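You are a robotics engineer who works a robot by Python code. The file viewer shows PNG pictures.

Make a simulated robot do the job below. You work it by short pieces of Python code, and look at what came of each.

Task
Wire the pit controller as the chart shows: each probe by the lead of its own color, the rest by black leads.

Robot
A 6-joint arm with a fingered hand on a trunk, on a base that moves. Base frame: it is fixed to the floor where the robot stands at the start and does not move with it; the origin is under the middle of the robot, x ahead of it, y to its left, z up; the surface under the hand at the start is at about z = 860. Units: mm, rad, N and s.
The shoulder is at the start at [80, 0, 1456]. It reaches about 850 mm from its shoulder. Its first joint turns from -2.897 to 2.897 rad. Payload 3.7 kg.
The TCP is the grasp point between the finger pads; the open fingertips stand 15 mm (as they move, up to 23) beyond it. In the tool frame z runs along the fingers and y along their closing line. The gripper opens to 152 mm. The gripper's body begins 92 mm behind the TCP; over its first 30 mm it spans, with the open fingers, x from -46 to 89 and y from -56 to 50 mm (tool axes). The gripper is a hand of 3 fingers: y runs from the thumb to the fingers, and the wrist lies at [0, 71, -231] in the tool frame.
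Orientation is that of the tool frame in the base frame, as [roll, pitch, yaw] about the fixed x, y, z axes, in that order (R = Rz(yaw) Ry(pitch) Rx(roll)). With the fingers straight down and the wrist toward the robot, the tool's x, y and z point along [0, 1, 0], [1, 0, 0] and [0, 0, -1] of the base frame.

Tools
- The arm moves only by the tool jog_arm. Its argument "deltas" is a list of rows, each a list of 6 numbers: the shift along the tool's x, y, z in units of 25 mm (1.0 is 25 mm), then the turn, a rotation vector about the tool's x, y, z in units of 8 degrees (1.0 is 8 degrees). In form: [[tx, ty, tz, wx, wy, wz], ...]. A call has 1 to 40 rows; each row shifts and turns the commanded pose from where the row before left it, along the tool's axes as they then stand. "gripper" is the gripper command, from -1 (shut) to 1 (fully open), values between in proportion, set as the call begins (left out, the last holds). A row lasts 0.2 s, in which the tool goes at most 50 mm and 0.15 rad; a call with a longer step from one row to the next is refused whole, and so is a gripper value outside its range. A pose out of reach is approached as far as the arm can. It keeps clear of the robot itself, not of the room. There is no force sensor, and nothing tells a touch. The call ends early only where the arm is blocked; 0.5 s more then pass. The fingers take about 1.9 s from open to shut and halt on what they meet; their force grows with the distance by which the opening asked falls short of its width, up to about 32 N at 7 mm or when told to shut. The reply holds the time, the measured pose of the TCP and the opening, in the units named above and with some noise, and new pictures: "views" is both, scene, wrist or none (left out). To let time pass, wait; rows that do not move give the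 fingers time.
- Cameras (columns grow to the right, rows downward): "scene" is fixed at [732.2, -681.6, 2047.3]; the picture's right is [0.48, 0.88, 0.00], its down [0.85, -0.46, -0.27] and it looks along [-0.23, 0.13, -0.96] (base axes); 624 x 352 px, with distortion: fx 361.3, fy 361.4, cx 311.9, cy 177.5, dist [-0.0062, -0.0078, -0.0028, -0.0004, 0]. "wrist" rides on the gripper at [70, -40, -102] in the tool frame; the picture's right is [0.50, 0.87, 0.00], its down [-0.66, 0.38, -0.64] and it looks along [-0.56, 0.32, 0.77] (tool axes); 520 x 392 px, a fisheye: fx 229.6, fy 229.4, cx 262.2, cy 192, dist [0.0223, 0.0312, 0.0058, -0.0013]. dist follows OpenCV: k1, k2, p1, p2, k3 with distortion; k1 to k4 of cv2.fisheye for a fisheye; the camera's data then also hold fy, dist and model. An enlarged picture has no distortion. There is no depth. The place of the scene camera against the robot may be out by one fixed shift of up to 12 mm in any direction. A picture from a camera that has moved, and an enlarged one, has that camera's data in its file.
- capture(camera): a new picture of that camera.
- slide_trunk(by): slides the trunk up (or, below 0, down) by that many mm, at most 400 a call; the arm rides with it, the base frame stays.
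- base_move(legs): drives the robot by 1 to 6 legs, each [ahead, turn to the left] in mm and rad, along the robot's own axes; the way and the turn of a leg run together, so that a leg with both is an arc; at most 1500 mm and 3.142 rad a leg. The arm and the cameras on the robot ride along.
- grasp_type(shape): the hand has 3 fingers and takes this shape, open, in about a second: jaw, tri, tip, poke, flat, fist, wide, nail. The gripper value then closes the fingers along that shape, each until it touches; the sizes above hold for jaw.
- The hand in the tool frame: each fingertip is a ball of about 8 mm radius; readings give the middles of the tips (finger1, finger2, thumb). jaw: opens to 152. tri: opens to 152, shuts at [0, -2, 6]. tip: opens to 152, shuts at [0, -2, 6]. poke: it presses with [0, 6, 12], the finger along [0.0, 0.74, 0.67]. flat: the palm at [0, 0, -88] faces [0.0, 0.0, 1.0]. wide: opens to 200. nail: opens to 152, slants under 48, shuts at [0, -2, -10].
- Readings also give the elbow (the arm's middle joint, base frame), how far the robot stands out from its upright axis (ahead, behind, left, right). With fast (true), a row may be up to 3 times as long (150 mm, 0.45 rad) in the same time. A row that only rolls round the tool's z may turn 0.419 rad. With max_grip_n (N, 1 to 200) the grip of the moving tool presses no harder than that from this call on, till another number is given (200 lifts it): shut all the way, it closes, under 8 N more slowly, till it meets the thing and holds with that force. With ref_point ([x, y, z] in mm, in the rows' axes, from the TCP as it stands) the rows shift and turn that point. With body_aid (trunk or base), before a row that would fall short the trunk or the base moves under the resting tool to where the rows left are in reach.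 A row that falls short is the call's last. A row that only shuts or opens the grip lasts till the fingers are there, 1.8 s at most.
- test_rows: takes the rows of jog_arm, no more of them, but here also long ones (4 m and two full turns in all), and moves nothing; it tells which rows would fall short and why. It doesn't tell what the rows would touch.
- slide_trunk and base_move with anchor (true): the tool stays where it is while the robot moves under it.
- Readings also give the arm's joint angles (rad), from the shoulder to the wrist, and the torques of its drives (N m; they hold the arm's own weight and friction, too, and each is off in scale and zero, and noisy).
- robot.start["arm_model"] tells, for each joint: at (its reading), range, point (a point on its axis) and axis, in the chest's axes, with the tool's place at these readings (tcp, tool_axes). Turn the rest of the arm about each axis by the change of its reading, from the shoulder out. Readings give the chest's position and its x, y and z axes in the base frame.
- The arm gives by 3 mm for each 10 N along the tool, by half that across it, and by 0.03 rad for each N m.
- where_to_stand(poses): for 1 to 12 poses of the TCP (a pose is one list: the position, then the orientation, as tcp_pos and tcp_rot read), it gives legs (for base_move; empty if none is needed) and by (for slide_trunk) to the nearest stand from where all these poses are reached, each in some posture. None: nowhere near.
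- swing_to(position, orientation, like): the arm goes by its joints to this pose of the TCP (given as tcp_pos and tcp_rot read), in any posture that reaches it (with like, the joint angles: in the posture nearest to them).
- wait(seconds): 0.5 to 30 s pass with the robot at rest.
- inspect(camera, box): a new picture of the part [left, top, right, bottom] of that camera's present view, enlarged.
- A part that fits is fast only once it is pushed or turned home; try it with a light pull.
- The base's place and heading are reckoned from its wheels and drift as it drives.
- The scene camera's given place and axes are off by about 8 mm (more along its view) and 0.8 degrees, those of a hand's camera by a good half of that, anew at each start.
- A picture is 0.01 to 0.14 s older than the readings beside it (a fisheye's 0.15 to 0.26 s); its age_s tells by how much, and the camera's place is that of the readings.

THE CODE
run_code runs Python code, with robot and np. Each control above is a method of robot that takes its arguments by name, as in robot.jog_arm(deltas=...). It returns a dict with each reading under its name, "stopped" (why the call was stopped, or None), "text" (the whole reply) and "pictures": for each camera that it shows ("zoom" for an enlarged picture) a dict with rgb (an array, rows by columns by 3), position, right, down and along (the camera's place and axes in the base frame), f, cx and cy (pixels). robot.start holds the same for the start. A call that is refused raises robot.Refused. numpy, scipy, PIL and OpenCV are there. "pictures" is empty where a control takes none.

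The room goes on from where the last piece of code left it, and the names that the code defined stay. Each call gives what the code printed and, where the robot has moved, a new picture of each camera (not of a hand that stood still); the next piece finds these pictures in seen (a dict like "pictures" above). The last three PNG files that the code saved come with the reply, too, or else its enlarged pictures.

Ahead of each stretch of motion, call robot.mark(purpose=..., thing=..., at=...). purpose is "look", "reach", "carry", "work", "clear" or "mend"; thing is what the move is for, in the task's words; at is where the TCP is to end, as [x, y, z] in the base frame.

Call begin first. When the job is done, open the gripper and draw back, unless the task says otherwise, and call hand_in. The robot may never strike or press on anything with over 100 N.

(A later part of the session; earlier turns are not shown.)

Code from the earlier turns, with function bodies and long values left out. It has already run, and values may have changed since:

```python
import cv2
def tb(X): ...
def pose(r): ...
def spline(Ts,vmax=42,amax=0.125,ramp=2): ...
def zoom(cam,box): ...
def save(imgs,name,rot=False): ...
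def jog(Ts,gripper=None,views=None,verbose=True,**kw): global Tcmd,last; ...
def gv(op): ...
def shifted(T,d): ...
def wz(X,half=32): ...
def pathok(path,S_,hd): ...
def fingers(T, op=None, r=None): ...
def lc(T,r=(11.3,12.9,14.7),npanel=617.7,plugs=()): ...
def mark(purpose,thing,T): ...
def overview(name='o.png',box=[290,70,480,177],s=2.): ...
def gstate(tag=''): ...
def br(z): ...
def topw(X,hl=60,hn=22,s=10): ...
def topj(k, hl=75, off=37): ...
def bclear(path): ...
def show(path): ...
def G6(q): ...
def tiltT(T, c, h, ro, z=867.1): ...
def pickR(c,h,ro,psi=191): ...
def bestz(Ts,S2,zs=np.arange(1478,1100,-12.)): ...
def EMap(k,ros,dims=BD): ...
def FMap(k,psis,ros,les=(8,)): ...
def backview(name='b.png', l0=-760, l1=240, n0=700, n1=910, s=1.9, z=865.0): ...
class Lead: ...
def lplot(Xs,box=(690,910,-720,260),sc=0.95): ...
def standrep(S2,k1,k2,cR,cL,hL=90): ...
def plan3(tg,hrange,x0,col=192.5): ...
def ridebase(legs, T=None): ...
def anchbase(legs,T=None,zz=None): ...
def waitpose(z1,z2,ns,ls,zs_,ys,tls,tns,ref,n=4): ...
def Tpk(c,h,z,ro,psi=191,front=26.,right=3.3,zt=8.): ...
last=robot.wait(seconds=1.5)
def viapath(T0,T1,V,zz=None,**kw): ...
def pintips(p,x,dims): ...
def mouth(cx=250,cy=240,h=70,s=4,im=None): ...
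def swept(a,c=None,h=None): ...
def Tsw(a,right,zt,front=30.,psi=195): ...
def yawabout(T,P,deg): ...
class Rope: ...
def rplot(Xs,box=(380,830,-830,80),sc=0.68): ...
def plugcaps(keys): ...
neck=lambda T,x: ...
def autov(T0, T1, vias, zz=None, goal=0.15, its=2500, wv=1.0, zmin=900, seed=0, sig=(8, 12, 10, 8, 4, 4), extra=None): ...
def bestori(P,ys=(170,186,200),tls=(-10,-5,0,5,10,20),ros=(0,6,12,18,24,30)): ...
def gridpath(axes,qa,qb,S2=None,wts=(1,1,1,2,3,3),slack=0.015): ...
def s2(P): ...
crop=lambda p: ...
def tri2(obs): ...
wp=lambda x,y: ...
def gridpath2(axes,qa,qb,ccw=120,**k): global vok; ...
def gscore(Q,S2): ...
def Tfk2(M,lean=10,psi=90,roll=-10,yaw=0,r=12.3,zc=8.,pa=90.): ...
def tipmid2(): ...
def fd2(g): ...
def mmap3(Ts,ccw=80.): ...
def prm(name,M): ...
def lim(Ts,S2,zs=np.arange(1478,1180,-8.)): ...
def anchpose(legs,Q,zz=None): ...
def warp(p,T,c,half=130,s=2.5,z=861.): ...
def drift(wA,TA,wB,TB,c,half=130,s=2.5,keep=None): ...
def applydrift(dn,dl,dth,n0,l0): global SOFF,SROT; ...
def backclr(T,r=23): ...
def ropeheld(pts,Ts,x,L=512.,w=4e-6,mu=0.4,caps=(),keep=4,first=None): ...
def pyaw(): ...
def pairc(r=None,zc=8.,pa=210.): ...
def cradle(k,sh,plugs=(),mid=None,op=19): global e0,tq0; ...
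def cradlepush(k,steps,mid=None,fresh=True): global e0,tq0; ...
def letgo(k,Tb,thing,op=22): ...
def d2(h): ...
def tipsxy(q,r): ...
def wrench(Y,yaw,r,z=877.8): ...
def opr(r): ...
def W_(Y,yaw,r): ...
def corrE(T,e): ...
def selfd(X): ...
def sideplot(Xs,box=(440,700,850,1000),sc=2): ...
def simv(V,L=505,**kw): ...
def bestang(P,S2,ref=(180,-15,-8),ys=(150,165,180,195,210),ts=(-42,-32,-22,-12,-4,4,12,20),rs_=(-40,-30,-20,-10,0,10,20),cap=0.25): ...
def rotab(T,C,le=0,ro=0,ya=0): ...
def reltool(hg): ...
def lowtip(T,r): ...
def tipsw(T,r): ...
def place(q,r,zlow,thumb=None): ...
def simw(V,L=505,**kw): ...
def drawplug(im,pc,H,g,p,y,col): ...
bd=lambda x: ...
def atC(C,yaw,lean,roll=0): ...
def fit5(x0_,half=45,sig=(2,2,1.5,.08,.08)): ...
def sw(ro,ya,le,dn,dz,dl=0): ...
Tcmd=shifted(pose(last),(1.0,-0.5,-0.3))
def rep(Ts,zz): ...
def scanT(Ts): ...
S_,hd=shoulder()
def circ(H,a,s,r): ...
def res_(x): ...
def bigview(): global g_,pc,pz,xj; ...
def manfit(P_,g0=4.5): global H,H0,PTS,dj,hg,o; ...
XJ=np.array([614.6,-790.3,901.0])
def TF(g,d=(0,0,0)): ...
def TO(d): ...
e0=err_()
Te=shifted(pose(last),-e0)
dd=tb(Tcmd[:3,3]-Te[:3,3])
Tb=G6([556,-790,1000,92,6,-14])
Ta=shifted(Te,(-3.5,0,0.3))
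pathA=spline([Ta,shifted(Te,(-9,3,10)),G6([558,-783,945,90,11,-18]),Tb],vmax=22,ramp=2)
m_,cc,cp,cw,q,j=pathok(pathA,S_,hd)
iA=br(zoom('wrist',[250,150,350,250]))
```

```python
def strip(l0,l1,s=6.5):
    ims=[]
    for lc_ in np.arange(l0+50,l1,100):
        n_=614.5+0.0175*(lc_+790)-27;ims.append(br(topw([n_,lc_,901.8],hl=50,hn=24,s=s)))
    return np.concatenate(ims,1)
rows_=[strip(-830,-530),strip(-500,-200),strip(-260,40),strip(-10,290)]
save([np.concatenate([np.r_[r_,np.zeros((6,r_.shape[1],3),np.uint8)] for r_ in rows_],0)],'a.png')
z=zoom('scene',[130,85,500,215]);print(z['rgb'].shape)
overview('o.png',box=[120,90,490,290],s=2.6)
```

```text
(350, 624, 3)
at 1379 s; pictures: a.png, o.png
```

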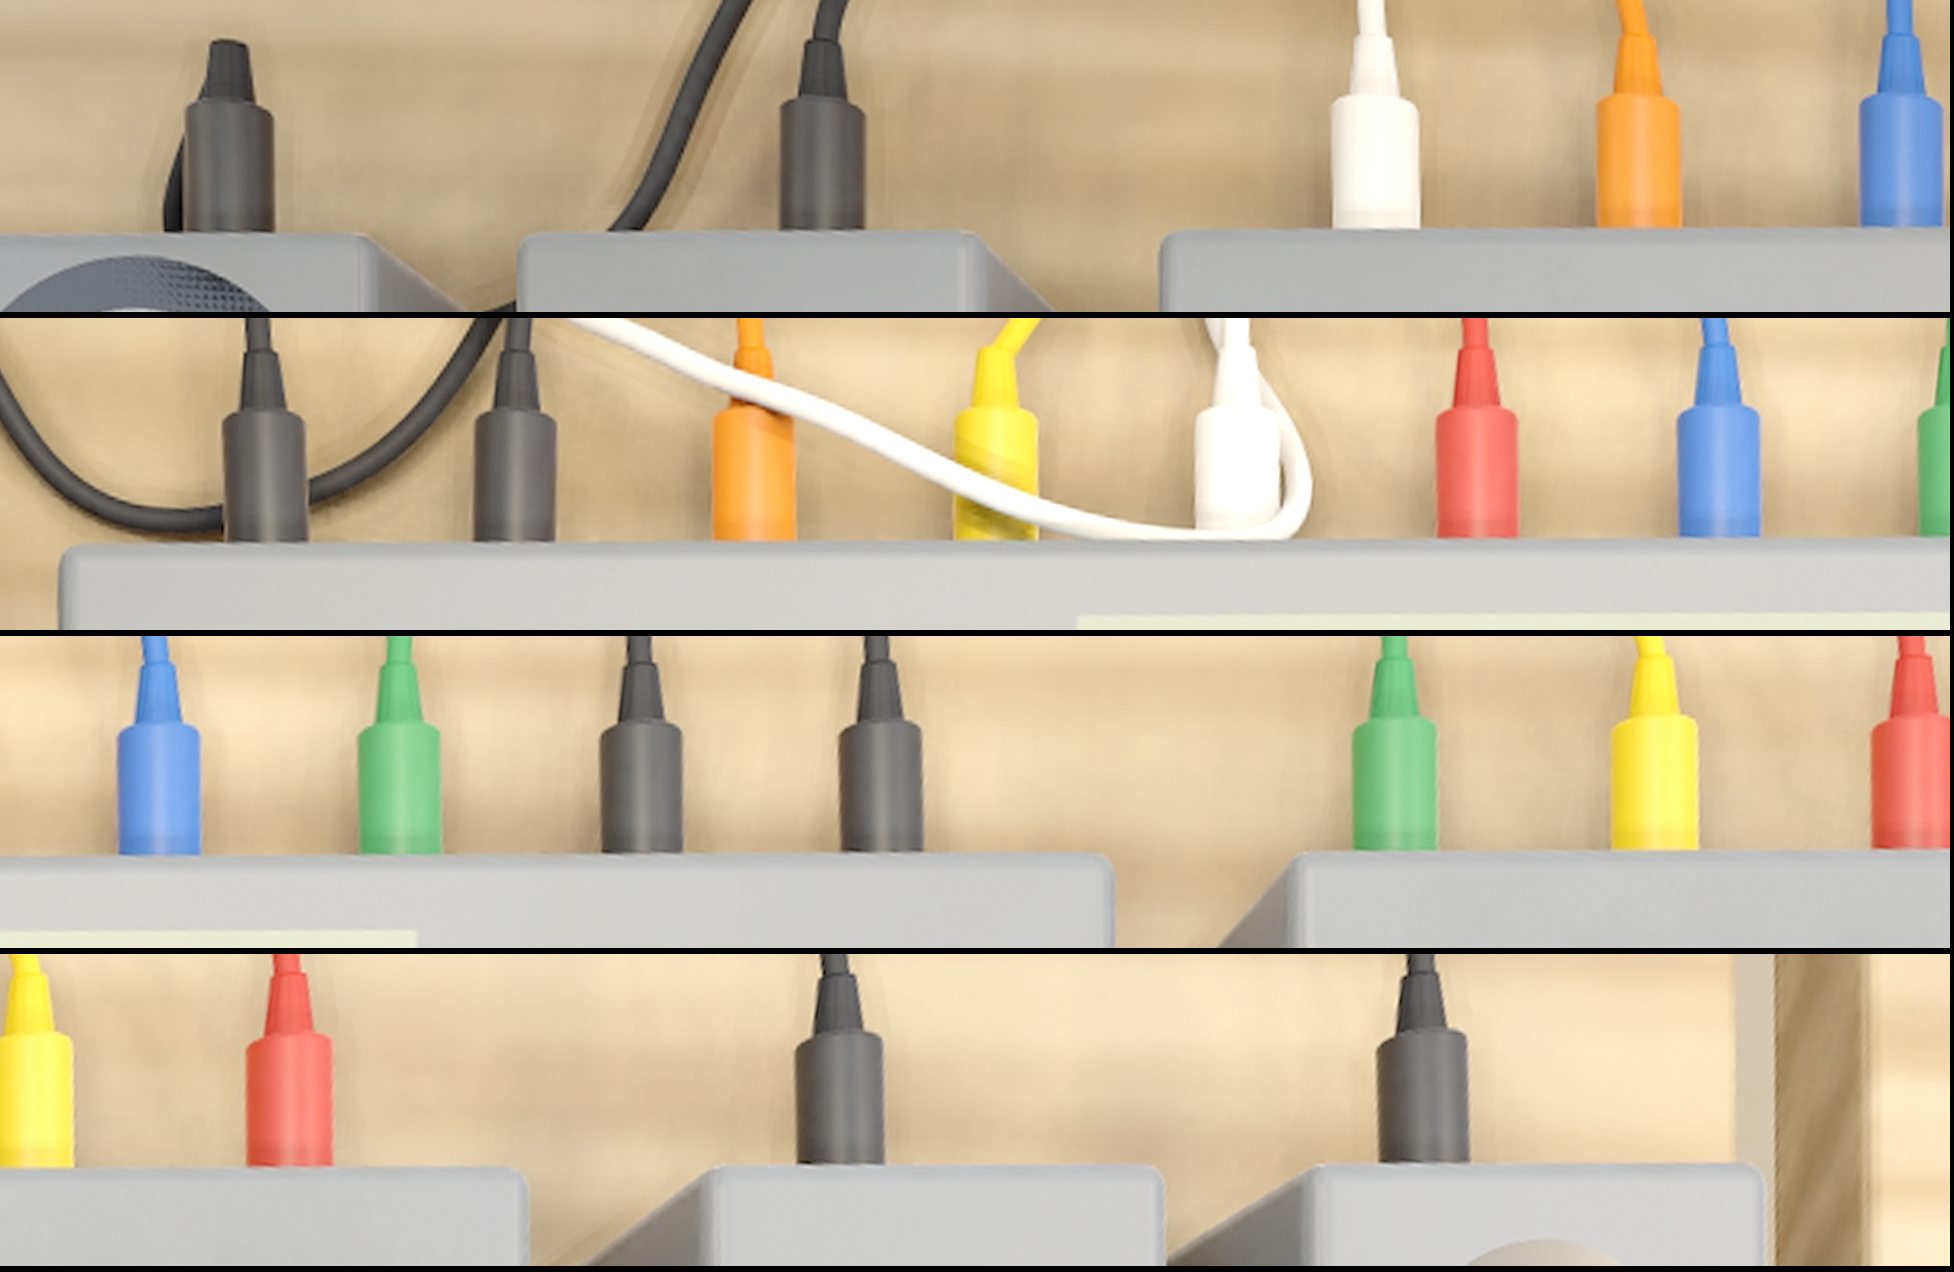

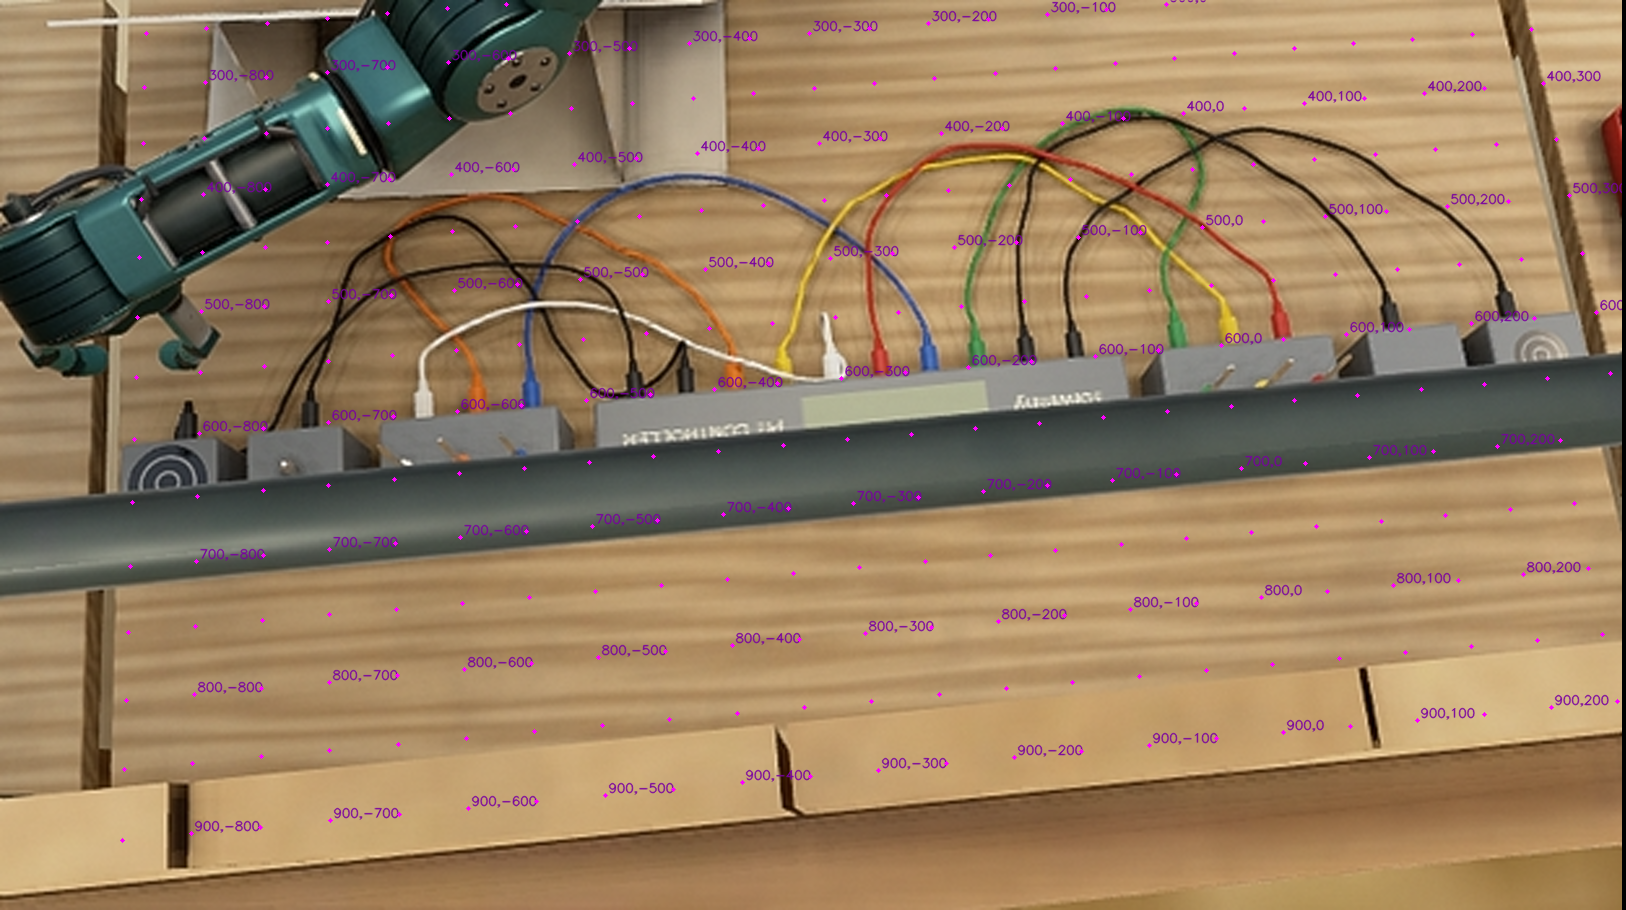

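```python
Tb2=G6([552,-800,1025,92,6,-12]);path=spline([Tcmd,Tb2],vmax=7,amax=0.05,ramp=1);assert show(path);print(lc(Tb2,r=[84]*3,npanel=XJ[0]),fingers(Tb2,r=[84]*3)[0].min(0))
mark('clear','the wired pit controller',Tb2)
jog(path+[path[-1].copy()]*2,gripper=1.0);gstate()
s1=robot.capture(camera='scene')['pictures']['scene']['rgb'];s0=robot.start['pictures']['scene']['rgb']
save([np.r_[cv2.resize(s0,None,fx=2.2,fy=2.2),cv2.resize(s1,None,fx=2.2,fy=2.2)]],'a.png')
```

```text
rows 5 margin 0.23 at 4 chart 63 probes 146 wall 251 jump 0.02 q end [1.08, 0.88, 0.0, 0.84, -0.64, -1.78, -1.17]
[ 64.3 139.6] [ 456.2 -874.7 1007.5]
stopped None | tcp(t) [ 549.2 -800.2 1025.5] err(t) [-2.8 -0.2  0.5] roterr deg [-0.2 -0.2 -0.3] open 150.8 t 1380.4
 open 150.8 tips [[73.2, 42.1, 6.0], [-73.1, 42.3, 5.7], [0.0, -83.7, 6.5]] d23 145.7 z 1025.5 err 0.5
at 1380 s; pictures: scene, wrist, a.png
```

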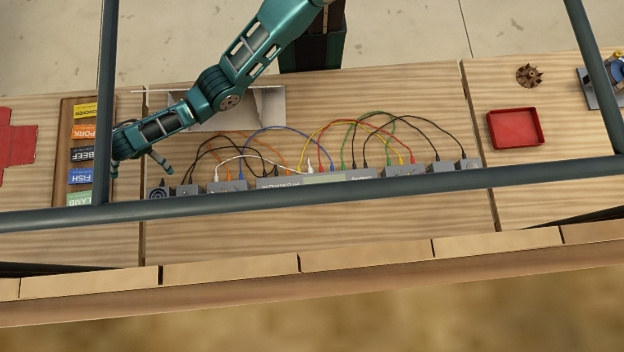

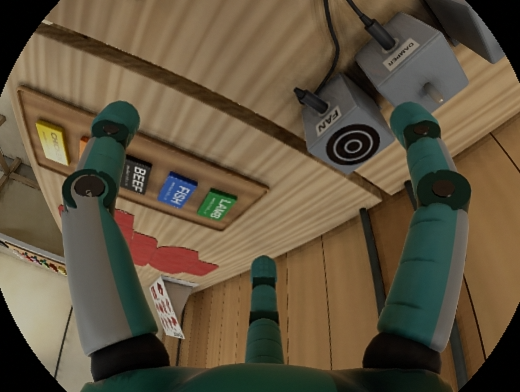

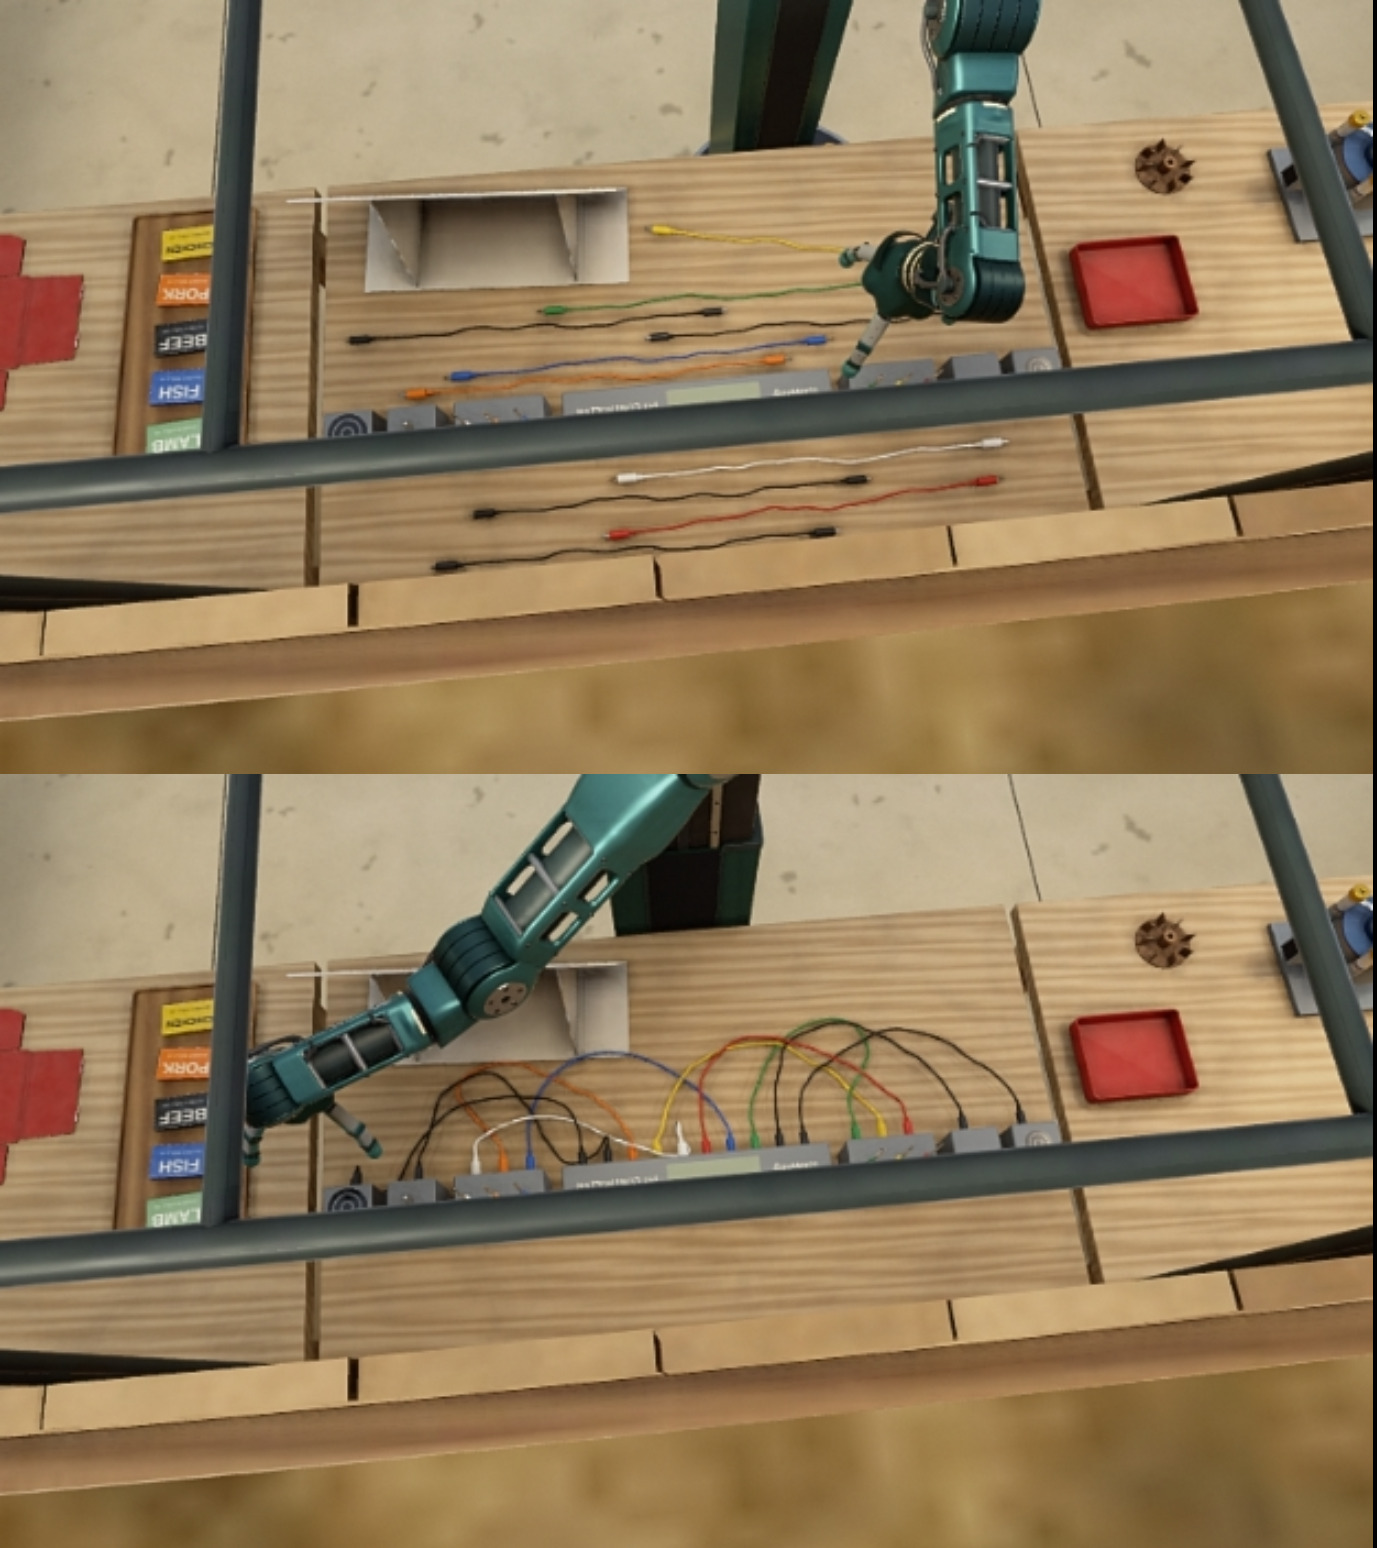

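Request:
hand_in()

```text
Handed in.
```

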